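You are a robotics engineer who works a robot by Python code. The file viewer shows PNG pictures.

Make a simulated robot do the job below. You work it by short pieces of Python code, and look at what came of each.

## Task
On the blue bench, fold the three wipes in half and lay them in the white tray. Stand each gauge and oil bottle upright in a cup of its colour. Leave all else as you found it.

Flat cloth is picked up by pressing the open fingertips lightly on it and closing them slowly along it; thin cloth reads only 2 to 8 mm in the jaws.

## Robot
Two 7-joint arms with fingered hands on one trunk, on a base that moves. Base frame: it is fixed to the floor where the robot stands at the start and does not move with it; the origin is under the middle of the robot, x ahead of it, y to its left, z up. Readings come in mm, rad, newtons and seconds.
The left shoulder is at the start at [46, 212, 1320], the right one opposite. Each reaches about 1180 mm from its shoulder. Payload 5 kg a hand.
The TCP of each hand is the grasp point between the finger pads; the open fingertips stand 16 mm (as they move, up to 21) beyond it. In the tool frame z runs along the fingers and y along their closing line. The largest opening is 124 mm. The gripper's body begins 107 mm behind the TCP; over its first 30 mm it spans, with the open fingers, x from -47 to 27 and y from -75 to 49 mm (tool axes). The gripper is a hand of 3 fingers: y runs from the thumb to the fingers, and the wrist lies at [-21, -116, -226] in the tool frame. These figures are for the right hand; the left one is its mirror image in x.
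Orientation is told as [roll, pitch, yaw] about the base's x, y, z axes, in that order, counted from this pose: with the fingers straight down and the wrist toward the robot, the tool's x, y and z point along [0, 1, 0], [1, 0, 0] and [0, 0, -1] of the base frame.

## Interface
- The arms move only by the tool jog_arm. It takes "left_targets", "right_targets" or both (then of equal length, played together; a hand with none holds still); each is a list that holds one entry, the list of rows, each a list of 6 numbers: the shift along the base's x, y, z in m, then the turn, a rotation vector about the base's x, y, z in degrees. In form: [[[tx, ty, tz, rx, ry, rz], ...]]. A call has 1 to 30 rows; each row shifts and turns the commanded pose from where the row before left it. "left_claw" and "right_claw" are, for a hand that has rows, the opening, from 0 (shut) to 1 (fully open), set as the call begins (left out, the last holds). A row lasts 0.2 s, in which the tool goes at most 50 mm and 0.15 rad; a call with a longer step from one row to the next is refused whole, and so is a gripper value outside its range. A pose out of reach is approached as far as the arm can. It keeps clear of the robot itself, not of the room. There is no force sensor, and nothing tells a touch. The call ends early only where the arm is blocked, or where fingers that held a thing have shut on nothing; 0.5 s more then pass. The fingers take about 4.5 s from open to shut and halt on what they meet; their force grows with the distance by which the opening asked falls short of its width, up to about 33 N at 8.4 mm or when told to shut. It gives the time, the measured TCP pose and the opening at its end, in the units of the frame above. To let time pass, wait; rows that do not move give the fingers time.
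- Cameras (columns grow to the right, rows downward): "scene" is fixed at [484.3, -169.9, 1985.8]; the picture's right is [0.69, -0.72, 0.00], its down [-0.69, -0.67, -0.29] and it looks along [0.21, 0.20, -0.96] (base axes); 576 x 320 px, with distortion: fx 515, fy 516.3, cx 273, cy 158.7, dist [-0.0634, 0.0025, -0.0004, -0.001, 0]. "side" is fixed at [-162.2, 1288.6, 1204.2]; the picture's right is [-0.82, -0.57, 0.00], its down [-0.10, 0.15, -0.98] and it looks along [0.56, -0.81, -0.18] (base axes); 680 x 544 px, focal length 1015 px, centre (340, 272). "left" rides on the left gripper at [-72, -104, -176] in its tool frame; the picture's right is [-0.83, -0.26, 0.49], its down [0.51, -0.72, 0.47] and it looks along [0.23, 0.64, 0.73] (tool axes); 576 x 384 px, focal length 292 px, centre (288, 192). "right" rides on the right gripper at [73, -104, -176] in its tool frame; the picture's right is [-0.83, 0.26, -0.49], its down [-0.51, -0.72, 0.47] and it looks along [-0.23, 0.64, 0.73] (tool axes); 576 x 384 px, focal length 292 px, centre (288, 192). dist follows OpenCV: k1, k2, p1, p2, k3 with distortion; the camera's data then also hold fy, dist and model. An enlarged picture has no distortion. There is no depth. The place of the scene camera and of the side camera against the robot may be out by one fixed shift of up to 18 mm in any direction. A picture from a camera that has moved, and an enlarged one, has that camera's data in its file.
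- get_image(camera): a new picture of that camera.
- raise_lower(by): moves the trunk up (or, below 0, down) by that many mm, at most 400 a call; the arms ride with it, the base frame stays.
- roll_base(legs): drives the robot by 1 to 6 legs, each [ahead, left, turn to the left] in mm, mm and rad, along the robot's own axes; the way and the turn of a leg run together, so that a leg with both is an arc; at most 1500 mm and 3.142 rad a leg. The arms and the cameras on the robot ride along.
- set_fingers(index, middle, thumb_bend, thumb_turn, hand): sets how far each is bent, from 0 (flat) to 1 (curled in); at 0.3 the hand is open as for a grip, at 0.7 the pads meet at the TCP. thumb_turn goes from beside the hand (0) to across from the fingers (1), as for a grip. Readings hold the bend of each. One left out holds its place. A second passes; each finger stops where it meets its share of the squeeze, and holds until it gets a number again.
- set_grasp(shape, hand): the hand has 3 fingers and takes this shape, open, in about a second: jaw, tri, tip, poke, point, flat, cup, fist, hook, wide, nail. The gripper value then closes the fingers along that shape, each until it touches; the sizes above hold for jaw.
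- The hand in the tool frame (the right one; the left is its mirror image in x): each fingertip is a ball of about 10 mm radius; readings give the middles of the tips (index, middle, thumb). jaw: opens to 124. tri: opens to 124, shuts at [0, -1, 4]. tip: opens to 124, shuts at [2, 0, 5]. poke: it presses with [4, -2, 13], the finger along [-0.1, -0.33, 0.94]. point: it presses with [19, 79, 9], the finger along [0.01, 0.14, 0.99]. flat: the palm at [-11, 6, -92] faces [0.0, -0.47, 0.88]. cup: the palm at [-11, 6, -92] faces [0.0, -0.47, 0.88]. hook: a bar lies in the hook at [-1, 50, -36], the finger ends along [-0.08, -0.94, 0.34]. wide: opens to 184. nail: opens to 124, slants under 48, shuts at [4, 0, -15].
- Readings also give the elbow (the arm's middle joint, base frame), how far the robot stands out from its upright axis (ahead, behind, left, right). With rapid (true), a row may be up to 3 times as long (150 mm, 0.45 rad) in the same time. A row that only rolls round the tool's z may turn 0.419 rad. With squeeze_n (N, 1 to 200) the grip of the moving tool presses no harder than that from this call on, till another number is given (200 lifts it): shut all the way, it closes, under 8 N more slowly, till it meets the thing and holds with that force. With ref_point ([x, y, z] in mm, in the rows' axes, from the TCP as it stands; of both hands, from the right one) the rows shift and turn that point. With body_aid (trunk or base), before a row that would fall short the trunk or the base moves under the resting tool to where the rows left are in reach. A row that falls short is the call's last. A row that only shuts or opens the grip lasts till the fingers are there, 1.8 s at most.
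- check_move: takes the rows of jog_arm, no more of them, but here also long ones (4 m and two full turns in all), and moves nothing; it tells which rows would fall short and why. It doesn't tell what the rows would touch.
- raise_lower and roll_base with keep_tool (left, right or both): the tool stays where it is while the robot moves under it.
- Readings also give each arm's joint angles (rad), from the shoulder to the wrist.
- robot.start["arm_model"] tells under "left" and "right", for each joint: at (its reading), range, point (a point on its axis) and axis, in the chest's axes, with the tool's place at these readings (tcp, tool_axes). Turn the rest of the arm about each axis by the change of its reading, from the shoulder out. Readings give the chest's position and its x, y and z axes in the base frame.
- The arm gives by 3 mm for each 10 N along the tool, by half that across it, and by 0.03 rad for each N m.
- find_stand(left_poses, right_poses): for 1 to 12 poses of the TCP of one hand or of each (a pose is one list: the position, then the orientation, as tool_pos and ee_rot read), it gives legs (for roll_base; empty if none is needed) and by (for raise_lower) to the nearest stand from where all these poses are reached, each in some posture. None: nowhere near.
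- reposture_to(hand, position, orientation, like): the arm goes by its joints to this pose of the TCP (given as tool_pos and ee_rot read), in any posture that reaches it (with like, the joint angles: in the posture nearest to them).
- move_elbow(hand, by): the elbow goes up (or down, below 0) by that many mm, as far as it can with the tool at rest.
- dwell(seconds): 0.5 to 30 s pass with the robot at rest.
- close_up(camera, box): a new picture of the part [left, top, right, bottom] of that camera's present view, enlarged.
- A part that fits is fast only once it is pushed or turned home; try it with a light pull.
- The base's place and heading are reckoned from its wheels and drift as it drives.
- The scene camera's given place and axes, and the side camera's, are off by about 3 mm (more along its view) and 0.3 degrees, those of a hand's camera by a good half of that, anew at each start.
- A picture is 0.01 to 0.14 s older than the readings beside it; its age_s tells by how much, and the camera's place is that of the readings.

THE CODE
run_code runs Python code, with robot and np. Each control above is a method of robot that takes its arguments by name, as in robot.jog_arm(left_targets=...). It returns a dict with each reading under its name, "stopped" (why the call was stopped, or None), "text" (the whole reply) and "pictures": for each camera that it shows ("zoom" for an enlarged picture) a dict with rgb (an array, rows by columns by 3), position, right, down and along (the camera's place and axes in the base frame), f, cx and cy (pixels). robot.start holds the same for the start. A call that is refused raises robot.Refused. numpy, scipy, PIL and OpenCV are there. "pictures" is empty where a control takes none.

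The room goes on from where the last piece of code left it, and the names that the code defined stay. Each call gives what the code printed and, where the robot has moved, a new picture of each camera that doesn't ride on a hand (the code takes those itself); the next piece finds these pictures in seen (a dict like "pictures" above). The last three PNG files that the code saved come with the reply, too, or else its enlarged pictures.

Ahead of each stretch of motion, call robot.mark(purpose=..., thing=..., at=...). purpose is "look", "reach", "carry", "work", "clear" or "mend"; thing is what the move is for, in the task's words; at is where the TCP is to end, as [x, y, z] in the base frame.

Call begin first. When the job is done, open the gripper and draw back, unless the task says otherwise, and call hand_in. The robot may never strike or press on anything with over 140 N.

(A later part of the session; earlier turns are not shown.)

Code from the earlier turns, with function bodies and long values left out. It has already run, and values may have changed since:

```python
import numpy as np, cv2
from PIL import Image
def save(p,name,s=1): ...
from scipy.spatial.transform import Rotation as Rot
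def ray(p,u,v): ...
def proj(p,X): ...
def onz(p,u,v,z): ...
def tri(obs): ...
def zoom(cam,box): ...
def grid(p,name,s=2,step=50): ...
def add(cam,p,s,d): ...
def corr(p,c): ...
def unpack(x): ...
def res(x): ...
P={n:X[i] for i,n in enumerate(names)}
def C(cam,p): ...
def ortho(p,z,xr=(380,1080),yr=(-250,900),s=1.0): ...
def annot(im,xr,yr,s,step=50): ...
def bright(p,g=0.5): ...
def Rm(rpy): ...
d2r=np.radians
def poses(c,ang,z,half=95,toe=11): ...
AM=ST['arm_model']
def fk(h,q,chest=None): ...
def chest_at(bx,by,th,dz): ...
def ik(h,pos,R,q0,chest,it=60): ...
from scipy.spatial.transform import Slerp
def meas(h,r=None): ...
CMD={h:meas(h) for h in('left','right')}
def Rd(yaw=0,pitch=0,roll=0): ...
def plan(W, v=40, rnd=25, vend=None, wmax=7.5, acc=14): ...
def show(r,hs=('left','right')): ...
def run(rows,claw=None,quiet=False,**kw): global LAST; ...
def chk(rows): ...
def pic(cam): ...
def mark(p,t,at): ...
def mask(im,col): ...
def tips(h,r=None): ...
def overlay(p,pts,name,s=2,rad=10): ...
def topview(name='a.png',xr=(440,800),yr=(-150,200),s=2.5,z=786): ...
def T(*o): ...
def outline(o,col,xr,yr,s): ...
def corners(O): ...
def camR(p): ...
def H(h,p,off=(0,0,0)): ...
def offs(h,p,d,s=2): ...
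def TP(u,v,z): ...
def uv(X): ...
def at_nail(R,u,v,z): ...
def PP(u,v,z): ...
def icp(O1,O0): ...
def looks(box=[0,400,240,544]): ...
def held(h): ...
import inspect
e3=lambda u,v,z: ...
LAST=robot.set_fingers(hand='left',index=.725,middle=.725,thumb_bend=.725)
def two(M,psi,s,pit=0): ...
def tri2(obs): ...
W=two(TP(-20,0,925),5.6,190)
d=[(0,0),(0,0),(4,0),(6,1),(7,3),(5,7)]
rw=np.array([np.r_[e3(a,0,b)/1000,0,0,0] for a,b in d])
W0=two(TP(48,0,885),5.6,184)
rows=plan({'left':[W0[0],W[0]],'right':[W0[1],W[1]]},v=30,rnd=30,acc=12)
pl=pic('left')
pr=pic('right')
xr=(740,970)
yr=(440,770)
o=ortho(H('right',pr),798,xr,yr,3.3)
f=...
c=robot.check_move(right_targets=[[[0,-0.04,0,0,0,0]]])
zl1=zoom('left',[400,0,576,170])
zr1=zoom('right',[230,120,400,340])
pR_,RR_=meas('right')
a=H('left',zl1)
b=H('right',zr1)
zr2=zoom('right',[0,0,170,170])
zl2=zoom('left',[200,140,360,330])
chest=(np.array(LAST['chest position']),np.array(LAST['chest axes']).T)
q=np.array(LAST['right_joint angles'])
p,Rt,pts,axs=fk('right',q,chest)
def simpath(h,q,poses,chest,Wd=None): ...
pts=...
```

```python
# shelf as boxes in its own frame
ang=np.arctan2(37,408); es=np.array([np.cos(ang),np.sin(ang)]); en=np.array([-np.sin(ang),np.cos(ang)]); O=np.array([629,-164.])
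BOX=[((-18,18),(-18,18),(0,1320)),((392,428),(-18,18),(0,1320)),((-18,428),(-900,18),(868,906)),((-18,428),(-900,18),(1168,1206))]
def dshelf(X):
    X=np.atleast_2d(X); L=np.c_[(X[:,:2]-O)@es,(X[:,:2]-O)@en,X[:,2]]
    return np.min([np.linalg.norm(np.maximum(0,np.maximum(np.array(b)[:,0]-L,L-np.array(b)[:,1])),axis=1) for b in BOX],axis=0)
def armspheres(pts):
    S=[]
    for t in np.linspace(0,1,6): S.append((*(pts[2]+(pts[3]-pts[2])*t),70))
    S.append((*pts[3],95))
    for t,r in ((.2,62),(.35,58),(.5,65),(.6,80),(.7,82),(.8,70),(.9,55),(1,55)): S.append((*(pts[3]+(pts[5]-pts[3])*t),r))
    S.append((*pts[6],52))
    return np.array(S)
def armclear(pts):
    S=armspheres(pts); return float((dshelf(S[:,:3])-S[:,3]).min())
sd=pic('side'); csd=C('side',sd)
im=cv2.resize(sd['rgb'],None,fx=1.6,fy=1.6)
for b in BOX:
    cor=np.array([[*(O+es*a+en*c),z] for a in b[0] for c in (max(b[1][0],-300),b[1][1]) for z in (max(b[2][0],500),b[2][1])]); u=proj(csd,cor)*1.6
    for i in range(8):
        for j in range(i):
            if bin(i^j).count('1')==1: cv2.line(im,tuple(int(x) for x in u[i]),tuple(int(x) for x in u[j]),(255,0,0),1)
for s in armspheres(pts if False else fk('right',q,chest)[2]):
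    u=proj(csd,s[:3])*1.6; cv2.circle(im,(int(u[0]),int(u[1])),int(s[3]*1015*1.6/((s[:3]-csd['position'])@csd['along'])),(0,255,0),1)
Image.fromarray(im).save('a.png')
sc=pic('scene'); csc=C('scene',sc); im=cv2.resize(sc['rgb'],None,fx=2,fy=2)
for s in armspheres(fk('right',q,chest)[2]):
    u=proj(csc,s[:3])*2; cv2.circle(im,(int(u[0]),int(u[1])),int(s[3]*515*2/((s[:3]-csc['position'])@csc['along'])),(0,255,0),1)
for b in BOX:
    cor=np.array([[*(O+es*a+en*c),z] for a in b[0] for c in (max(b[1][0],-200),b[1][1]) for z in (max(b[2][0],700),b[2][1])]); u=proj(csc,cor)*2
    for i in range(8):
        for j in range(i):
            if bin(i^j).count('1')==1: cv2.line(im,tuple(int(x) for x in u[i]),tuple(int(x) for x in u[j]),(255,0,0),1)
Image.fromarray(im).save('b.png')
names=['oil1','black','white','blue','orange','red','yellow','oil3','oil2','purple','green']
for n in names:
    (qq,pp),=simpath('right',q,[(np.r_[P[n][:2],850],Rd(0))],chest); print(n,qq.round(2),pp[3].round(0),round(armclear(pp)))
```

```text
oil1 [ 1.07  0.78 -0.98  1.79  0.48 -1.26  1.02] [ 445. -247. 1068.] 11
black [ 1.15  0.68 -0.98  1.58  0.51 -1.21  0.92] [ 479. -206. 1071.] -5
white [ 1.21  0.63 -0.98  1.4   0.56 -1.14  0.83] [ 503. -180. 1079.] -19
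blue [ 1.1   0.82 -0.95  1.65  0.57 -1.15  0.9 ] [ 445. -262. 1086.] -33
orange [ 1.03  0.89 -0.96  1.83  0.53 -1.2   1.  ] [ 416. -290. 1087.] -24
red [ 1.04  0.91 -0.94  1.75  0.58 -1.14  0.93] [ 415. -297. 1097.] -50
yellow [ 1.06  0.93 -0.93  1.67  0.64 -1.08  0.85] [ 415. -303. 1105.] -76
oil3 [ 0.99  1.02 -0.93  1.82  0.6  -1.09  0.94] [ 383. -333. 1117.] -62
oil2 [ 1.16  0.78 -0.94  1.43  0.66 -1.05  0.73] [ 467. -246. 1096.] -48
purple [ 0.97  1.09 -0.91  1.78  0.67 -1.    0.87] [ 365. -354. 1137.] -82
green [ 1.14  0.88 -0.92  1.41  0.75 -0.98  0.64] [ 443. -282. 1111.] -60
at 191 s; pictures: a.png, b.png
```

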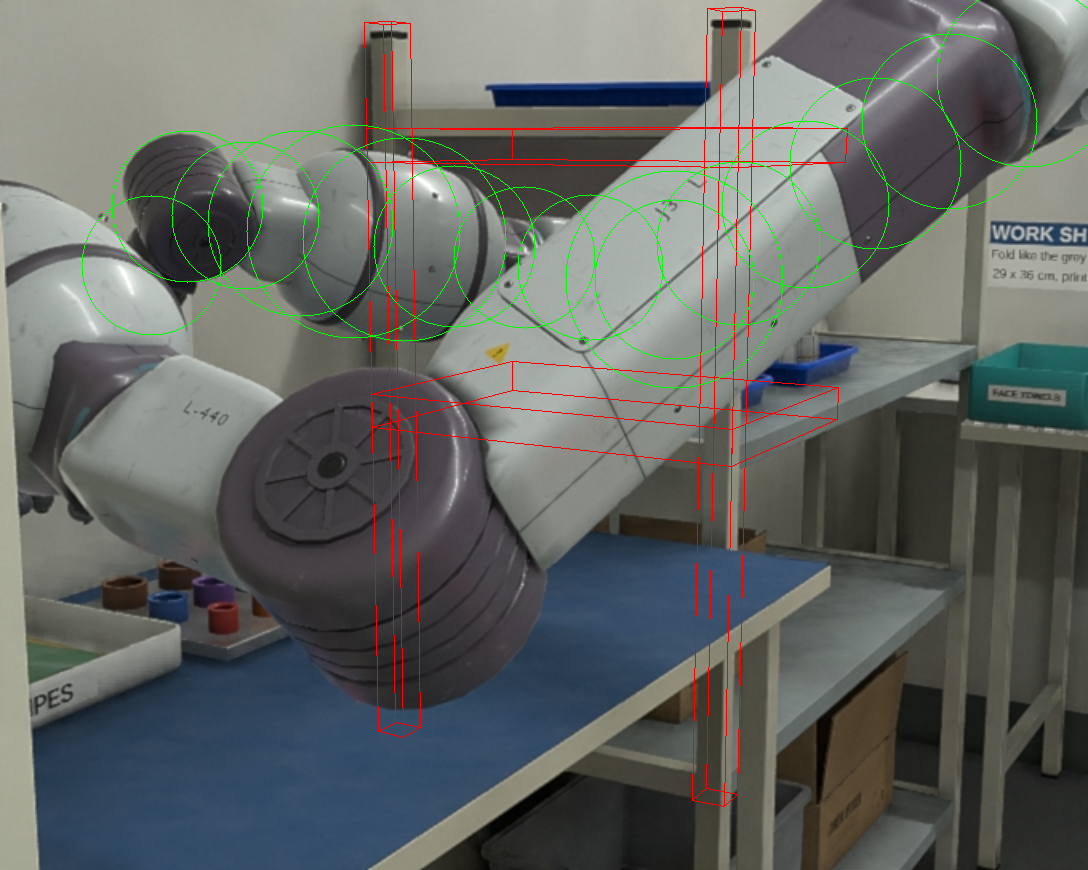

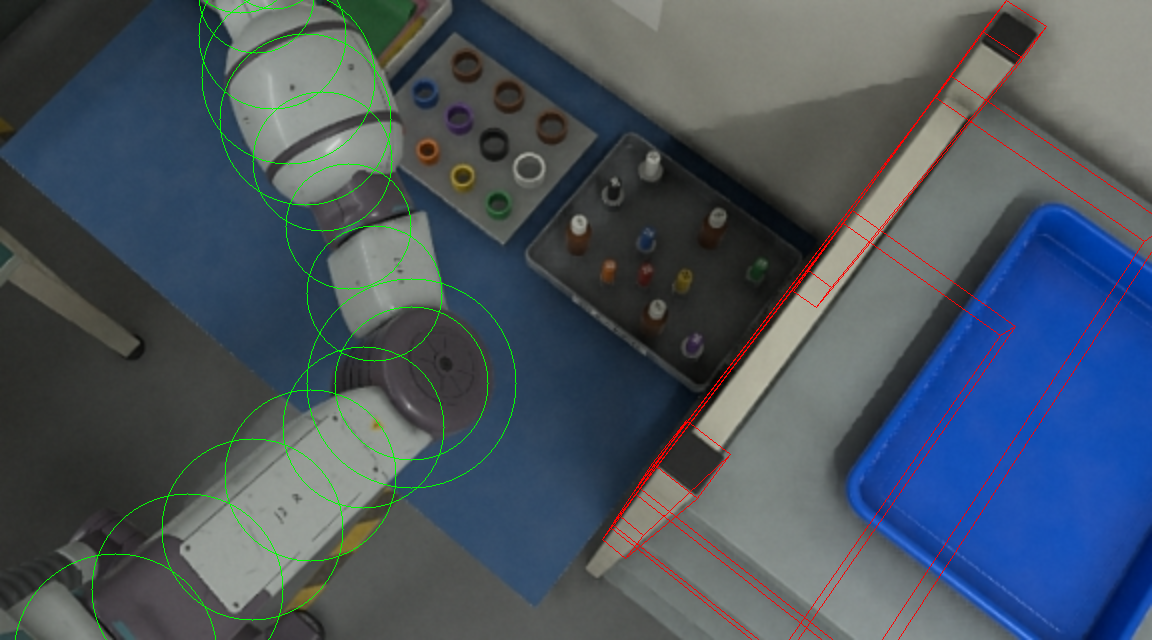

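```python
BOX[3]=((-18,428),(-900,18),(1192,1230)); BOX[0]=((-18,18),(-18,18),(0,1308)); BOX[1]=((392,428),(-18,18),(0,1308))
rgR=np.array(AM['right']['range'])
def swivel(h,q,chest,ds):
    q=np.array(q,float); p0,R0,_,_=fk(h,q,chest); n=int(abs(ds)/0.03)+1
    for _ in range(n):
        p,Rt,pts,axs=fk(h,q,chest); J=np.r_[np.cross(axs,p-pts).T/1000,axs.T]
        nv=np.linalg.svd(J)[2][-1]; nv*=np.sign(nv[2])
        e=np.r_[(p0-p)/1000,Rot.from_matrix(R0@Rt.T).as_rotvec()]
        q=q+nv*ds/n+np.linalg.pinv(J)@e
    return q
(q1,pp),=simpath('right',q,[(np.array([841,117,900.]),Rd(0))],chest)
for ds in (0.6,0.9,1.2,1.5,1.8):
    q2=swivel('right',q1,chest,ds)
    print('ds',ds,q2.round(2),fk('right',q2,chest)[2][3].round(0))
    for n,yw in (('purple',0),('purple',-30),('green',0),('green',-30),('white',0),('c_red',0),('c_green',0),('c_bA',0)):
        (qq,pp),=simpath('right',q2,[(np.r_[P[n][:2],846],Rd(yw))],chest)
        print('    ',n,yw,qq.round(2),pp[3].round(0),'clear',round(armclear(pp)),'lim',np.minimum(qq-rgR[:,0],rgR[:,1]-qq).min().round(2))
```

```text
ds 0.6 [ 0.87  0.59 -0.56  1.84  0.37 -1.47  0.74] [ 413. -188.  988.]
     purple 0 [ 0.66  0.86 -0.4   1.77  0.57 -1.17  0.59] [ 329. -301. 1026.] clear -74 lim 0.74
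     purple -30 [ 0.68  0.72 -0.38  1.79  0.24 -1.5   1.04] [ 346. -249.  986.] clear -34 lim 0.5
     green 0 [ 0.93  0.7  -0.48  1.41  0.58 -1.13  0.42] [ 422. -230. 1028.] clear -65 lim 0.88
     green -30 [ 0.93  0.59 -0.45  1.42  0.22 -1.39  0.93] [ 436. -185. 1006.] clear -28 lim 0.62
     white 0 [ 1.02  0.47 -0.6   1.39  0.37 -1.24  0.6 ] [ 472. -126. 1006.] clear 28 lim 0.77
     c_red 0 [ 0.94  0.18 -0.83  1.66  0.05 -1.57  0.95] [444.   9. 946.] clear 133 lim 0.44
     c_green 0 [ 0.84  0.45 -0.68  1.82  0.2  -1.49  0.84] [ 409. -125.  951.] clear 107 lim 0.52
     c_bA 0 [ 1.1   0.12 -0.78  1.31  0.12 -1.38  0.85] [498.  45. 996.] clear 127 lim 0.52
ds 0.9 [ 0.79  0.46 -0.39  1.84  0.27 -1.52  0.58] [ 394. -138.  946.]
     purple 0 [ 0.59  0.69 -0.19  1.77  0.49 -1.27  0.42] [ 316. -248.  969.] clear -69 lim 0.74
     purple -30 [ 0.62  0.55 -0.19  1.79  0.11 -1.54  0.86] [ 331. -190.  937.] clear -16 lim 0.47
     green 0 [ 0.87  0.58 -0.28  1.41  0.48 -1.2   0.29] [ 416. -190.  992.] clear -59 lim 0.81
     green -30 [ 0.88  0.47 -0.27  1.42  0.1  -1.41  0.8 ] [ 428. -141.  973.] clear -5 lim 0.6
     white 0 [ 0.96  0.37 -0.43  1.39  0.27 -1.28  0.48] [459. -88. 977.] clear 58 lim 0.73
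     c_red 0 [ 0.85  0.09 -0.69  1.66 -0.07 -1.56  0.81] [409.  45. 920.] clear 183 lim 0.44
     c_green 0 [ 0.75  0.33 -0.52  1.82  0.1  -1.51  0.69] [379. -79. 916.] clear 145 lim 0.5
     c_bA 0 [ 1.03  0.04 -0.63  1.31  0.01 -1.38  0.73] [475.  75. 975.] clear 165 lim 0.45
ds 1.2 [ 0.73  0.31 -0.24  1.84  0.16 -1.56  0.42] [376. -77. 914.]
     purple 0 [ 0.57  0.51 -0.02  1.77  0.39 -1.35  0.24] [ 311. -183.  924.] clear -53 lim 0.65
     purple -30 [ 0.6   0.38 -0.03  1.79 -0.02 -1.55  0.67] [ 324. -122.  902.] clear 5 lim 0.46
     green 0 [ 0.84  0.46 -0.11  1.41  0.37 -1.25  0.16] [ 414. -142.  963.] clear -39 lim 0.75
     green -30 [ 0.86  0.34 -0.09  1.42 -0.04 -1.42  0.65] [424. -90. 949.] clear 16 lim 0.59
     white 0 [ 0.92  0.26 -0.27  1.39  0.17 -1.3   0.35] [447. -43. 955.] clear 93 lim 0.66
     c_red 0 [ 0.77 -0.02 -0.56  1.66 -0.19 -1.55  0.66] [373.  89. 902.] clear 240 lim 0.38
     c_green 0 [ 0.68  0.2  -0.38  1.82 -0.   -1.52  0.52] [350. -23. 890.] clear 182 lim 0.49
     c_bA 0 [ 0.97 -0.05 -0.48  1.31 -0.11 -1.38  0.62] [451. 111. 960.] clear 209 lim 0.35
ds 1.5 [ 0.71  0.15 -0.1   1.84  0.04 -1.58  0.24] [362. -10. 894.]
     purple 0 [ 0.58  0.34  0.13  1.77  0.29 -1.41  0.06] [ 313. -113.  895.] clear -33 lim 0.59
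     purple -30 [ 0.61  0.21  0.12  1.79 -0.15 -1.53  0.49] [324. -50. 882.] clear 27 lim 0.48
     green 0 [ 0.84  0.33  0.06  1.41  0.26 -1.3   0.02] [416. -90. 943.] clear -20 lim 0.71
     green -30 [ 0.85  0.21  0.07  1.42 -0.17 -1.4   0.51] [424. -36. 935.] clear 37 lim 0.61
     white 0 [ 0.9   0.14 -0.11  1.39  0.05 -1.32  0.21] [438.   7. 941.] clear 127 lim 0.54
     c_red 0 [ 0.7  -0.15 -0.42  1.66 -0.31 -1.51  0.51] [337. 141. 894.] clear 302 lim 0.26
     c_green 0 [ 0.63  0.04 -0.23  1.82 -0.11 -1.51  0.35] [324.  42. 875.] clear 210 lim 0.45
     c_bA 0 [ 0.93 -0.15 -0.33  1.31 -0.24 -1.36  0.5 ] [427. 152. 952.] clear 256 lim 0.25
ds 1.8 [ 0.7  -0.01  0.04  1.84 -0.08 -1.57  0.07] [352.  62. 889.]
     purple 0 [ 0.61  0.18  0.27  1.77  0.18 -1.46 -0.11] [323. -41. 881.] clear -13 lim 0.55
     purple -30 [ 0.64  0.05  0.26  1.79 -0.26 -1.5   0.32] [330.  23. 878.] clear 48 lim 0.45
     green 0 [ 0.85  0.2   0.21  1.41  0.14 -1.32 -0.12] [423. -35. 935.] clear 1 lim 0.6
     green -30 [ 0.87  0.09  0.22  1.42 -0.29 -1.37  0.38] [427.  19. 933.] clear 58 lim 0.49
     white 0 [ 0.89  0.02  0.05  1.39 -0.06 -1.32  0.07] [432.  60. 937.] clear 147 lim 0.42
     c_red 0 [ 0.65 -0.29 -0.28  1.66 -0.43 -1.45  0.36] [302. 198. 899.] clear 368 lim 0.11
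     c_green 0 [ 0.61 -0.12 -0.09  1.82 -0.22 -1.48  0.18] [302. 112. 874.] clear 239 lim 0.28
     c_bA 0 [ 0.9  -0.26 -0.18  1.31 -0.36 -1.32  0.37] [405. 197. 953.] clear 306 lim 0.14
at 191 s; pictures: none, as the robot has not moved
```

```python
qL=np.array(LAST['left_joint angles']); qR=np.array(LAST['right_joint angles']); rgL=np.array(AM['left']['range'])
sh=np.array([0,-230.,0]); chest2=(chest[0]+sh,chest[1])
(q1,pp),=simpath('left',qL,[(np.array([841,117,935.])-sh,Rd(-15))],chest); print(q1.round(2),(pp[3]+sh).round(0))
def occl(cam,X,pts):
    S=armspheres(pts); d=cam-X; L=np.linalg.norm(d); d=d/L; w=S[:,:3]-X; t=np.clip(w@d,0,L)
    return float((np.linalg.norm(w-np.outer(t,d),axis=1)-S[:,3]).min())
for n in names+['c_red','c_green','c_white','c_bA','c_bC']:
    (qq,pp),=simpath('left',q1,[(np.r_[P[n][:2],850],Rd(-15))],chest2)
    print(n,qq.round(2),pp[3].round(0),'shelf',round(armclear(pp)),'lim',np.minimum(qq-rgL[:,0],rgL[:,1]-qq).min().round(2),'side',round(occl(csd['position'],np.r_[P[n][:2],822],pp)),'scene',round(occl(csc['position'],np.r_[P[n][:2],822],pp)))
for qq,pp in simpath('right',qR,[(np.array([700,330,930.]),Rd(8)),(np.array([560,80,900.]),Rd(0)),(np.array([510,-75,835.]),Rd(-10,-10))],chest): print('R',qq.round(2),pp[3].round(0),round(armclear(pp)),round(armclear(pp+sh)))
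s0=C('side',robot.start['pictures']['side']); im=cv2.resize(s0['rgb'],None,fx=3,fy=3,interpolation=cv2.INTER_CUBIC)
for b in BOX:
    cor=np.array([[*(O+es*a+en*c),z] for a in b[0] for c in (max(b[1][0],-300),b[1][1]) for z in (max(b[2][0],500),b[2][1])]); u=proj(s0,cor)*3
    for i in range(8):
        for j in range(i):
            if bin(i^j).count('1')==1: cv2.line(im,tuple(int(x) for x in u[i]),tuple(int(x) for x in u[j]),(255,0,0),1)
Image.fromarray(im[450:1200,500:1600]).save('a.png')
```

```text
[ 1.04  0.32 -0.67  1.68  0.5  -1.42  0.34] [392. 390. 990.]
oil1 [ 0.96  0.32 -0.7   1.6   0.45 -1.27  0.32] [365. 385. 965.] shelf 265 lim 0.72 side 94 scene 40
black [ 1.07  0.25 -0.7   1.37  0.49 -1.19  0.23] [411. 359. 993.] shelf 267 lim 0.65 side 108 scene 40
white [ 1.17  0.16 -0.7   1.14  0.51 -1.12  0.17] [ 451.  323. 1024.] shelf 242 lim 0.56 side 123 scene 38
blue [ 1.05  0.18 -0.75  1.41  0.4  -1.23  0.33] [413. 325. 983.] shelf 204 lim 0.58 side 100 scene 29
orange [ 0.96  0.25 -0.75  1.61  0.38 -1.31  0.39] [373. 352. 958.] shelf 210 lim 0.65 side 79 scene 31
red [ 1.01  0.17 -0.77  1.51  0.36 -1.28  0.39] [398. 320. 968.] shelf 182 lim 0.57 side 81 scene 25
yellow [ 1.06  0.09 -0.79  1.39  0.34 -1.25  0.4 ] [422. 285. 981.] shelf 149 lim 0.5 side 85 scene 18
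oil3 [ 0.98  0.14 -0.81  1.56  0.3  -1.33  0.45] [391. 302. 957.] shelf 138 lim 0.54 side 63 scene 18
oil2 [ 1.18  0.03 -0.76  1.11  0.4  -1.13  0.29] [ 464.  261. 1025.] shelf 154 lim 0.43 side 122 scene 21
purple [ 1.01  0.05 -0.85  1.48  0.25 -1.32  0.49] [407. 260. 964.] shelf 92 lim 0.45 side 57 scene 8
green [ 1.2  -0.07 -0.8   1.04  0.34 -1.12  0.36] [ 473.  211. 1034.] shelf 103 lim 0.33 side 125 scene 8
c_red [ 0.82  0.68 -0.47  1.64  0.8  -1.15  0.02] [ 258.  535. 1001.] shelf 526 lim 0.86 side 109 scene 81
c_green [ 0.88  0.48 -0.62  1.71  0.56 -1.25  0.24] [312. 455. 967.] shelf 361 lim 0.76 side 95 scene 57
c_white [ 0.98  0.42 -0.62  1.52  0.59 -1.21  0.17] [356. 433. 984.] shelf 362 lim 0.8 side 104 scene 56
c_bA [ 1.07  0.5  -0.54  1.24  0.8  -1.1  -0.13] [ 370.  473. 1026.] shelf 509 lim 0.9 side 121 scene 77
c_bC [ 1.08  0.36 -0.62  1.3   0.63 -1.14  0.07] [ 399.  413. 1009.] shelf 377 lim 0.76 side 117 scene 58
R [ 1.14  0.5  -1.09  2.05  0.38 -1.66  1.16] [ 498. -124. 1035.] 19 -8
R [ 0.8   1.13 -1.    2.5   0.33 -1.49  1.37] [ 325. -368. 1123.] 134 82
R [ 0.47  1.49 -1.1   2.48 -0.2  -1.21  1.86] [ 235. -436. 1254.] 174 194
at 191 s; pictures: a.png
```

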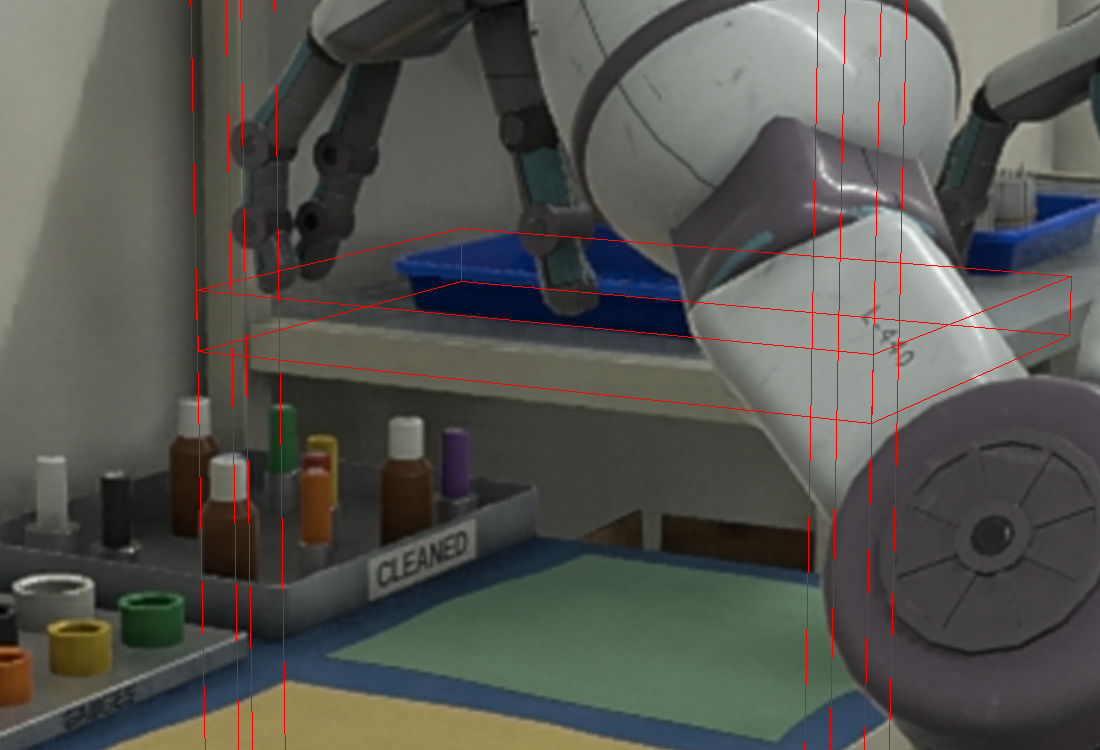

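```python
BOX[2]=((-18,428),(-900,18),(858,896))
def handS(g):
    yb=(g+19.5)/2; S=[]
    for xb,xd,xp in ((-9,-9,-10),(16,18,22)):
        S+=[(xb,yb,4.8,10.5),((xb+xd)/2,yb+4,-4.5,10.5)]+[(xd+s,yb+8,-13.7,10.5) for s in(-5,5)]+[((xd+xp)/2,yb+13,-28,11)]+[(xp+s,yb+17.5,-42.5,12) for s in(-5,5)]+[(xp+2,yb+16,-62,14)]
    S+=[(0,-yb-1,3,12),(0,-yb-6,-8,12.5)]+[(s,-yb-12,-20,13.5) for s in(-5,5)]+[(0,-yb-18,-38,15),(0,-yb-25,-55,20)]
    return np.array(S,float)
def itemdist(X,c,top,bottle):
    r=np.linalg.norm(X[:,:2]-c,axis=1); z=X[:,2]
    cy=lambda R,t: np.hypot(np.maximum(r-R,0),np.maximum(z-t,0))
    return np.minimum(cy(9.5,top),cy(15.5,top-22)) if bottle else np.minimum(cy(8.5,top),cy(15,top-37))
AX=np.array([3.5,3.0,0])
def tcp_for(c,z,R): 
    p=np.r_[c,0]-R@AX; p[2]=z; return p
def hclear(c,z,yaw,g,obs,shelf=False):
    R=Rd(yaw); S=handS(g); X=S[:,:3]@R.T+tcp_for(c,z,R); d=[(itemdist(X,*o)-S[:,3]).min() for o in obs]+[99]
    if shelf: d.append((dshelf(X)-S[:,3]).min())
    return min(d)
cupof={n:'c_'+n for n in names if not n.startswith('oil')}
def score(order,cups,yaws=np.arange(-35,11,5),ret=False):
    out=[]
    for i,n in enumerate(order):
        b=n.startswith('oil'); zt=863 if b else 845.5
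        o1=[(P[m][:2],867 if m.startswith('oil') else 851,m.startswith('oil')) for m in order[i+1:]]
        o2=[(P[cups[m]][:2],878 if m.startswith('oil') else 862,m.startswith('oil')) for m in order[:i]]
        c1=[hclear(P[n][:2],zt,y,28,o1,True) for y in yaws]; c2=[hclear(P[cups[n]][:2],zt+11,y,24,o2) for y in yaws]
        out.append((n,np.round(c1),np.round(c2)))
    return out
cups=dict(cupof,oil1='c_bC',oil3='c_bB',oil2='c_bA')
order=['oil1','oil3','oil2','white','black','green','purple','yellow','blue','orange','red']
print(np.arange(-35,11,5))
for n,a,b in score(order,cups): print(n.ljust(7),a.astype(int),b.astype(int))
```

```text
[-35 -30 -25 -20 -15 -10  -5   0   5  10]
oil1    [24 26 27 28 28 28 29 31 32 31] [99 99 99 99 99 99 99 99 99 99]
oil3    [13 13 13 13 14 15 14 13 11 10] [22 23 25 27 29 31 32 34 36 38]
oil2    [34 35 35 35 34 33 32 31 31 31] [22 23 25 27 29 31 33 34 36 38]
white   [5 4 4 4 4 4 4 5 6 8] [14 13 12 12 11 10 10 11 12 14]
black   [35 37 40 43 46 49 50 46 43 39] [10 12 14 16 15 15 15 14 14 15]
green   [-4 -2  0  2  4  7 10 13 16 19] [10  9 10 11 12 14 14 15 16 15]
purple  [ 2  4  6  8 11 13 16 19 22 25] [11 12 14 16 19 17 16 16 16 16]
yellow  [ 1  3  6  8 11 14 16 19 22 25] [10 10 10 11 12 14 15 16 16 16]
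blue    [10  8  7  7  6  7  7  5  2  0] [10 11 12 13 15 17 15 14 13 12]
orange  [-2 -3 -3 -3 -2 -1  0  1  3  6] [10  9 10 10 12 13 14 15 16 15]
red     [97 99 99 99 99 99 99 99 99 99] [ 9  9 10 10 12 13 14 15 16 15]
at 191 s; pictures: none, as the robot has not moved
```

```python
import itertools, functools
yaws=np.arange(-30,16,5); N=names
def build(cups):
    D1={};D2={}
    for n in N:
        b=n.startswith('oil'); zt=863 if b else 845.5
        D1[n,None]=np.array([hclear(P[n][:2],zt,y,28,[],True) for y in yaws])
        for m in N:
            if m==n: continue
            bm=m.startswith('oil')
            D1[n,m]=np.array([hclear(P[n][:2],zt,y,28,[(P[m][:2],867 if bm else 851,bm)]) for y in yaws])
            D2[n,m]=np.array([hclear(P[cups[n]][:2],zt+11,y,24,[(P[cups[m]][:2],878 if bm else 862,bm)]) for y in yaws])
    return D1,D2
prec=[('c_bC','c_purple'),('c_purple','c_red'),('c_bC','c_black'),('c_black','c_orange'),('c_white','c_yellow'),('c_bB','c_blue')]
best=[]
for perm in itertools.permutations(['c_bA','c_bB','c_bC']):
    cups=dict(cupof,**dict(zip(['oil1','oil2','oil3'],perm))); inv={v:k for k,v in cups.items()}; D1,D2=build(cups)
    @functools.lru_cache(None)
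    def f(done):
        if len(done)==11: return (0.,())
        o=[]
        for n in N:
            if n in done or any(inv[b]==n and inv[a] not in done for a,b in prec): continue
            c1=np.min([D1[n,None]]+[D1[n,m] for m in N if m!=n and m not in done],axis=0); c2=np.min([np.full(len(yaws),99)]+[D2[n,m] for m in done],axis=0)
            k1=np.exp(-c1/4)+0.0002*np.abs(yaws+15); j=int(np.argmin(k1)); j2=list(yaws).index(-15)
            s,seq=f(done|frozenset([n])); o.append((s+k1[j]+np.exp(-c2[j2]/4),((n,cups[n],int(yaws[j]),round(c1[j]),round(c2[j2])),)+seq))
        return min(o)
    best.append(f(frozenset()))
best.sort()
for b in best[:2]:
    print(round(b[0],3)); [print('  ',x) for x in b[1]]
```

```text
0.506
   ('white', 'c_white', 15, 10, 99)
   ('oil1', 'c_bC', -15, 28, 24)
   ('black', 'c_black', -15, 46, 19)
   ('oil3', 'c_bB', -10, 15, 29)
   ('blue', 'c_blue', -30, 8, 49)
   ('yellow', 'c_yellow', 10, 25, 12)
   ('green', 'c_green', 10, 19, 12)
   ('purple', 'c_purple', 10, 25, 19)
   ('red', 'c_red', 15, 24, 12)
   ('oil2', 'c_bA', -15, 79, 21)
   ('orange', 'c_orange', -15, 99, 12)
0.507
   ('white', 'c_white', 15, 10, 99)
   ('green', 'c_green', 10, 19, 12)
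   ('oil1', 'c_bC', -15, 28, 24)
   ('black', 'c_black', -15, 46, 19)
   ('oil2', 'c_bB', -15, 34, 29)
   ('blue', 'c_blue', -30, 8, 49)
   ('oil3', 'c_bA', -10, 15, 21)
   ('yellow', 'c_yellow', 10, 25, 12)
   ('purple', 'c_purple', 10, 25, 19)
   ('red', 'c_red', 15, 24, 12)
   ('orange', 'c_orange', -15, 99, 12)
at 191 s; pictures: none, as the robot has not moved
```

```python
t1=tcp_for(P['oil1'][:2],935,Rd(-15))
mark('reach','oil bottle',t1)
rows=plan({'left':[((820,600,935),None),((828,450,935),None),(t1-sh,Rd(-15))],'right':[((670,370,930),Rd(8)),((560,90,895),Rd(0)),((515,-75,838),Rd(-10,-10))]},v=46,rnd=70); chk(rows)
for qq,pp in simpath('right',qR,[(np.array([750,440,930.]),Rd(9)),(np.array([670,370,930.]),Rd(8)),(np.array([615,230,912.]),Rd(4)),(np.array([560,90,895.]),Rd(0)),(np.array([515,-75,838.]),Rd(-10,-10))],chest): print('R',qq.round(2),pp[3].round(0),round(armclear(pp)),round(armclear(pp+sh)))
```

```text
18 rows: right hand would fall short: row 15 (row 15: joint 4 at its end (1 is at the shoulder); short by 45.0 mm and 0.07 rad; another posture of the arm reaches the last pose; with body_aid the robot looks for a place from which the rows are in reach)
left fingertips at the last pose, as now bent (base frame): [[860.0, 331.0, 930.0], [867.0, 353.0, 930.0], [812.0, 353.0, 932.0]]
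right fingertips at the last pose, as now bent (base frame): [[542.0, -70.0, 838.0], [538.0, -94.0, 837.0], [490.0, -70.0, 830.0]]
R [ 1.23  0.27 -1.13  1.77  0.36 -1.62  1.12] [ 534.  -15. 1043.] 58 -7
R [ 1.14  0.42 -1.13  2.06  0.34 -1.73  1.2 ] [ 503.  -87. 1023.] 27 24
R [ 1.    0.72 -1.09  2.32  0.33 -1.7   1.27] [ 433. -225. 1033.] 90 47
R [ 0.82  1.1  -1.02  2.5   0.31 -1.51  1.38] [ 331. -360. 1113.] 135 81
R [ 0.5   1.49 -1.11  2.48 -0.18 -1.21  1.85] [ 236. -436. 1256.] 169 194
at 191 s; pictures: scene, side
```

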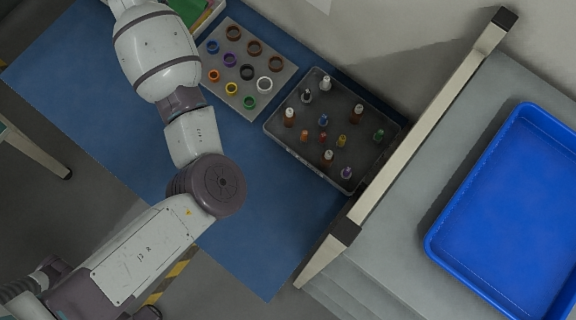

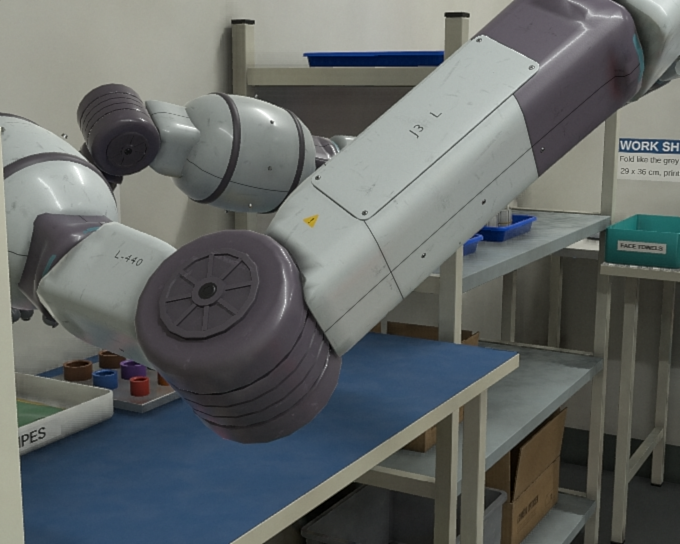

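```python
WR=[((680,370,925),Rd(10)),((580,100,870),Rd(10)),((520,-80,832),Rd(10,0))]
for qq,pp in simpath('right',qR,[(np.array(a,float),b) for a,b in WR],chest): print('R',qq.round(2),pp[3].round(0),round(armclear(pp)),round(armclear(pp+sh)))
rows=plan({'left':[((820,600,935),None),((828,450,935),None),(t1-sh,Rd(-15))],'right':WR},v=46,rnd=70); c=chk(rows)
if c.get('every row is in reach') is not None or 'every row is in reach' in c['text']:
    r=run(rows,claw={'left':0.23,'right':None})
```

```text
R [ 1.15  0.43 -1.13  2.03  0.35 -1.68  1.17] [ 504.  -91. 1026.] 25 16
R [ 0.83  1.11 -1.06  2.41  0.34 -1.32  1.23] [ 333. -362. 1118.] 116 56
R [ 0.61  1.6  -1.12  2.4   0.13 -0.78  1.46] [ 230. -441. 1305.] 118 167
18 rows: every row is in reach
left fingertips at the last pose, as now bent (base frame): [[859.0, 330.0, 929.0], [867.0, 353.0, 929.0], [812.0, 353.0, 932.0]]
right fingertips at the last pose, as now bent (base frame): [[544.0, -66.0, 827.0], [548.0, -91.0, 826.0], [494.0, -84.0, 828.0]]
t 195.1 stopped None
  left [837.  345.  934.3] err [-0.6  0.7 -0.7] rot [  0.3   0.3 -15. ] gap 28.8 bend [0.61, 0.61, 0.61, 1.0] tips [[-8.4, 23.9, 5.4], [14.9, 24.5, 5.2], [0.4, -25.2, 2.2]] elbow [391.0, 620.9, 990.0]
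  right [520.9 -79.9 831.5] err [ 0.9  0.1 -0.5] rot [ 0.1 -0.1 10.2] gap 32.0 bend [0.61, 0.6, 0.6, 1.0] tips [[9.3, 25.5, 4.4], [-16.2, 25.0, 5.8], [0.4, -27.6, 2.6]] elbow [230.0, -440.9, 1304.9]
at 195 s; pictures: scene, side
```

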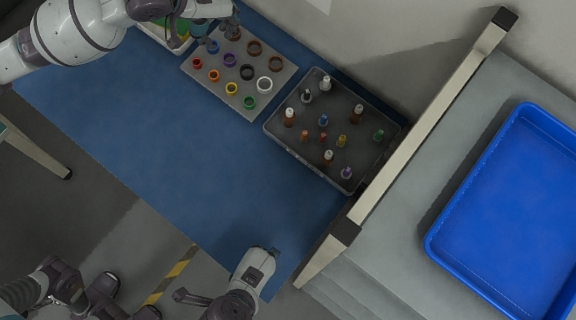

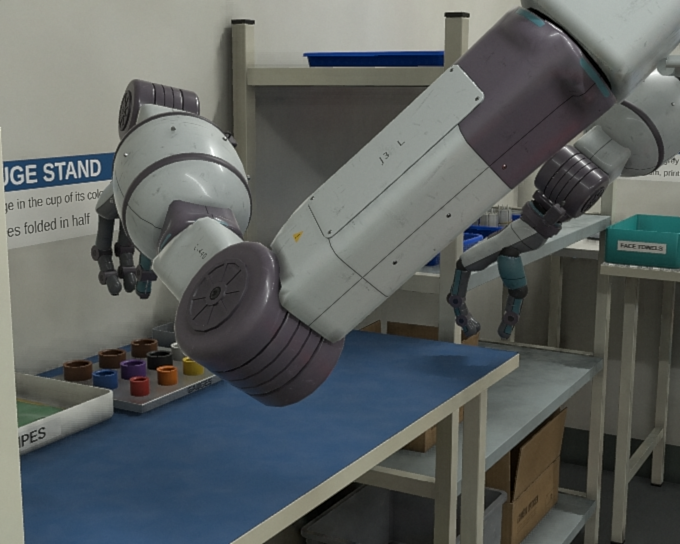

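```python
zg=zoom('scene',[262,60,402,200]); ZG=C('scene',zg)
zg1=zoom('scene',[275,65,355,145]); zg2=zoom('scene',[310,95,395,185])
mark('reach','oil bottle',t1)
LAST=robot.roll_base(legs=[[-31,-228,0]])
print(LAST['stopped'],LAST['robot x, y, heading'],LAST['chest position'])
for h in ('left','right'): CMD[h]=meas(h)
show(LAST)
pl=pic('left'); 
im=overlay(H('left',pl),[P[n] for n in names]+[P[k] for k in P if k.startswith('c_')],'a.png',2,8)
overlay(ZG,[P[n] for n in names],'b.png',2,8)
```

```text
None [73.8, 9.1, 0.134] [97.4, 13.0, 1326.5]
t 198.1 stopped None
  left [836.7 120.7 934.4] err [0. 0. 0.] rot [  0.2   0.2 -15. ] gap 28.8 bend [0.61, 0.61, 0.61, 1.0] tips [[-8.4, 23.9, 5.4], [14.9, 24.5, 5.2], [0.4, -25.2, 2.2]] elbow [391.1, 398.0, 990.1]
  right [ 520.4 -303.9  831.8] err [0. 0. 0.] rot [ 0.1  0.  10.2] gap 32.0 bend [0.61, 0.6, 0.6, 1.0] tips [[9.3, 25.5, 4.4], [-16.2, 25.0, 5.8], [0.4, -27.6, 2.6]] elbow [230.1, -664.9, 1305.0]
at 198 s; pictures: scene, side, a.png, b.png
```

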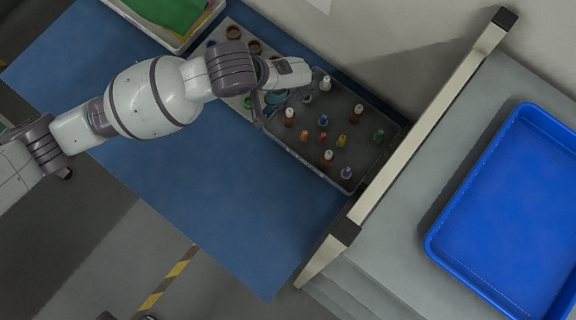

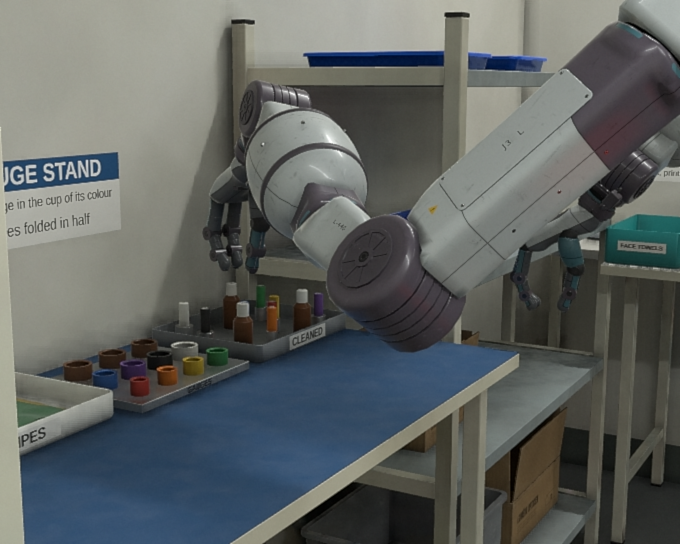

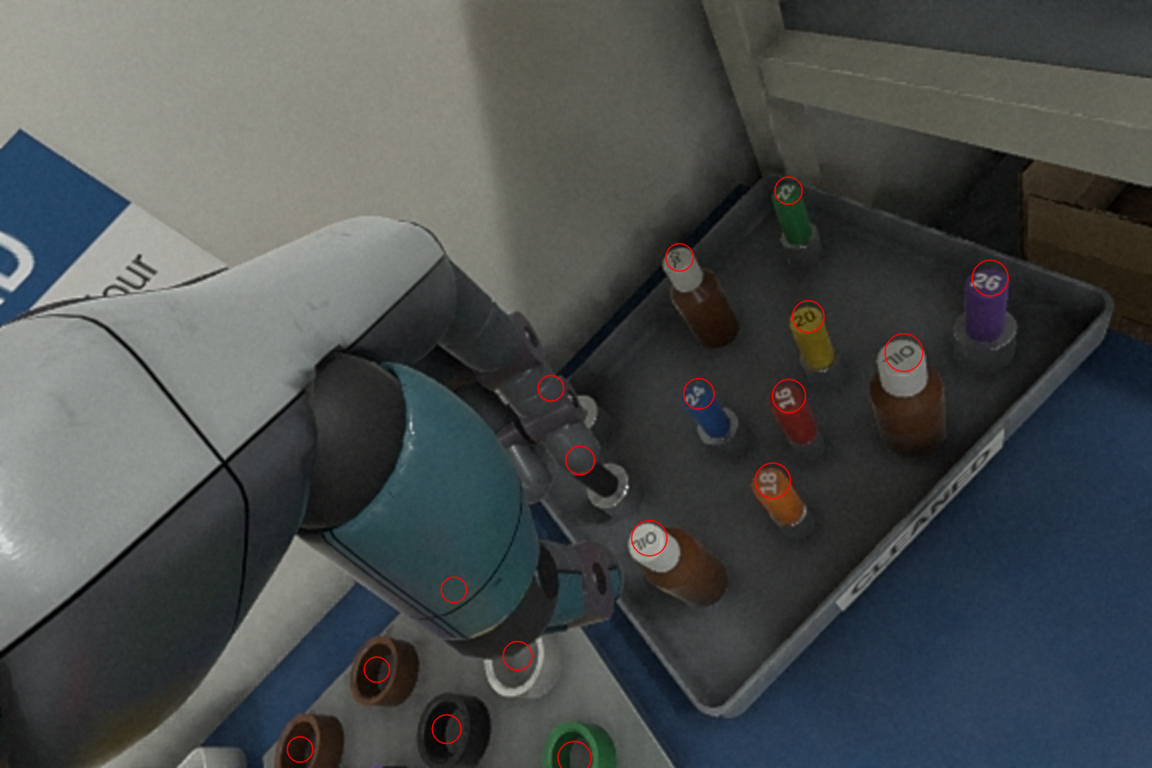

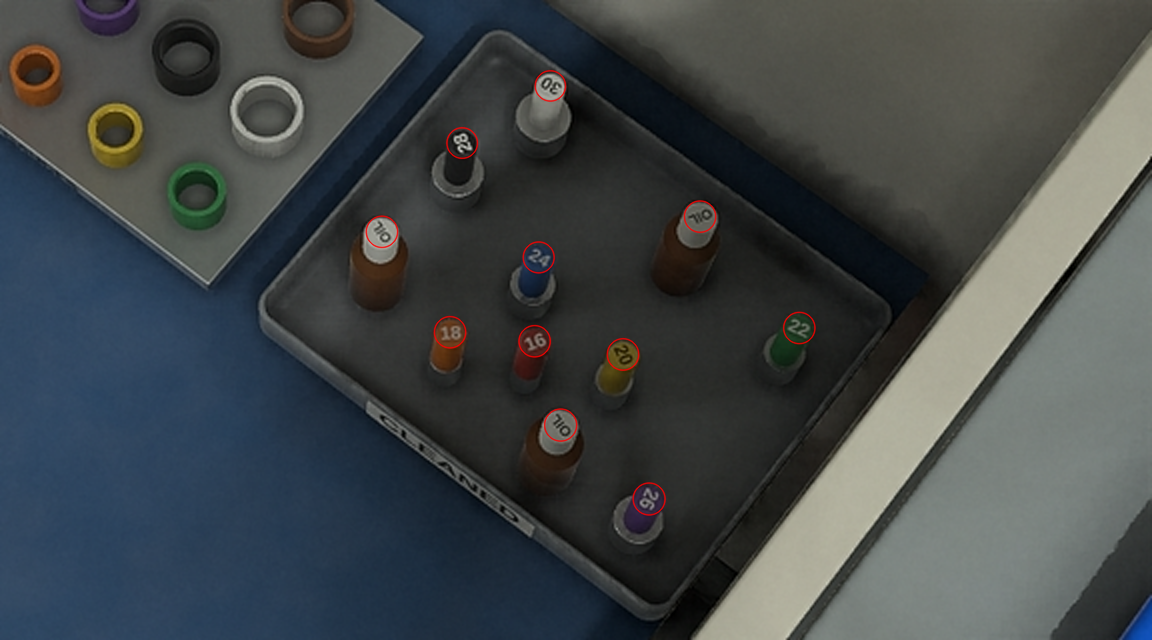

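```python
from scipy.ndimage import map_coordinates, gaussian_filter
from scipy.optimize import minimize
def circ(c,r,n=48,a0=0,a1=360):
    a=d2r(np.linspace(a0,a1,n)); return np.c_[c[0]+r*np.cos(a),c[1]+r*np.sin(a),np.full(n,c[2])]
def cylcurves(p,c,r,z0,z1,top=True,bot=True,sides=True,tilt=(0,0)):
    # visible outline of an upright cylinder: c=(x,y) at z0
    d=p['position'][:2]-np.array(c[:2]); az=np.degrees(np.arctan2(d[1],d[0])); hw=np.degrees(np.arccos(r/np.linalg.norm(d))); out=[]
    c1=np.array(c[:2])+np.array(tilt)*(z1-z0)
    if top: out.append(circ((*c1,z1),r))
    if bot: out.append(circ((*c[:2],z0),r,24,az-hw,az+hw))
    if sides:
        for s in(-1,1):
            o=r*np.array([np.cos(d2r(az+s*hw)),np.sin(d2r(az+s*hw))]); out.append(np.linspace([*(c[:2]+o),z0],[*(c1+o),z1],14))
    return out
def draw(p,curves,s=1.6,g=0.8,col=(255,0,0),im=None,dots=True):
    if im is None: im=cv2.resize((255*(p['rgb']/255.)**g).astype(np.uint8),None,fx=s,fy=s,interpolation=cv2.INTER_CUBIC)
    for cv in curves:
        for u in proj(p,cv)*s-0.5:
            cv2.circle(im,(int(u[0]*16),int(u[1]*16)),14,col,-1,cv2.LINE_AA,4)
    return im
def grad(p,sig=1.0):
    I=(p['rgb']/255.)**0.7
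    return [gaussian_filter(I[...,k],sig,order=(0,1)) for k in range(3)],[gaussian_filter(I[...,k],sig,order=(1,0)) for k in range(3)]
def escore(p,G,curves):
    s=0;n=0
    for cv in curves:
        u=proj(p,cv)-0.5; t=np.gradient(u,axis=0); t/=np.linalg.norm(t,axis=1,keepdims=True)+1e-9
        g=np.array([map_coordinates(G[0][k],u[:,::-1].T,order=1)*t[:,1]-map_coordinates(G[1][k],u[:,::-1].T,order=1)*t[:,0] for k in range(3)])
        s+=np.sqrt(np.sqrt((g**2).sum(0))).sum(); n+=len(u)
    return s/n
def zoomat(cam,X,w,corr_=None):
    p=(C(cam,robot.start['pictures'][cam]) if cam in('scene','side') else H(cam,pic(cam))); u=proj(p,np.array(X,float)); Hh,Ww=p['rgb'].shape[:2]; h=w*Hh/Ww
    l=int(np.clip(u[0]-w/2,0,Ww-w)); t=int(np.clip(u[1]-h/2,0,Hh-h)); z=zoom(cam,[l,t,l+w,t+round(h)])
    return C(cam,z) if cam in('scene','side') else H(cam,z)
CUPS=[k for k in P if k.startswith('c_')]
RI=dict(c_red=9,c_orange=10,c_yellow=11,c_green=12,c_blue=13,c_purple=14,c_black=15,c_white=16,c_bA=16,c_bB=16,c_bC=16)
zA=zoomat('side',[880,355,815],113); zB=zoomat('side',[850,250,815],113)
SIDEOFF={}
ims=[]
for z,ks in ((zA,['c_bA','c_bB','c_blue','c_red','c_purple']),(zB,['c_bC','c_white','c_black','c_green','c_yellow','c_orange'])):
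    G=grad(z,1.2); cvs=[]
    lat=np.r_[z['right'][:2],0]; 
    for k in ks:
        d=P[k]-z['position']; lat=np.array([d[1],-d[0],0]); lat/=np.linalg.norm(lat)
        def cur(x): c=P[k]+lat*x[0]+[0,0,x[1]]; return [circ(c,x[2]),circ(c,x[3])]+cylcurves(z,c[:2],x[3],c[2]-12,c[2],False,False)
        so=max((minimize(lambda x:-escore(z,G,cur(x)),[a,b,RI[k],RI[k]+3.7],method='Nelder-Mead',options=dict(initial_simplex=np.array([a,b,RI[k],RI[k]+3.7])+np.r_[np.zeros((1,4)),np.eye(4)*.4],xatol=.02,fatol=1e-5)) for a in(-.7,.7) for b in(-.7,.7)),key=lambda s:-s.fun)
        print(k,P[k].round(1),so.x.round(2),round(-so.fun,3)); SIDEOFF[k]=(lat*so.x[0]+[0,0,so.x[1]],so.x[2],so.x[3]); cvs+=cur(so.x)
    ims.append(draw(z,cvs,1.6))
Image.fromarray(ims[0]).save('a.png'); Image.fromarray(ims[1]).save('b.png')
zb=zoomat('side',P['oil1']-[0,0,25],113); save(bright(zb,0.8),'c.png',1.6)
```

```text
c_bA [914.8 382.7 819.8] [-0.3  -0.33 16.67 19.75] 0.241
c_bB [920.9 313.3 819.7] [-0.17 -0.28 16.59 19.52] 0.241
c_blue [849.7 392.7 819.6] [-0.15 -0.23 13.54 16.57] 0.245
c_red [790.4 387.4 819.9] [ 0.03 -0.66  9.53 12.47] 0.263
c_purple [855.2 336.2 819.5] [ 0.12 -0.19 14.51 17.52] 0.239
c_bC [927.  244.  819.4] [-0.33 -0.08 16.65 19.77] 0.238
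c_white [865.  222.9 819.5] [-0.17 -0.33 19.69 19.57] 0.402
c_black [860.3 279.4 819.3] [-0.18 -0.22 15.39 18.29] 0.247
c_green [805.6 217.6 819.4] [-0.04 -0.4  12.36 15.61] 0.277
c_yellow [800.4 274.3 819.6] [-0.01 -0.54 11.5  14.54] 0.296
c_orange [795.8 330.6 819.6] [ 0.08 -0.57 10.55 13.53] 0.299
at 198 s; pictures: a.png, b.png, c.png
```

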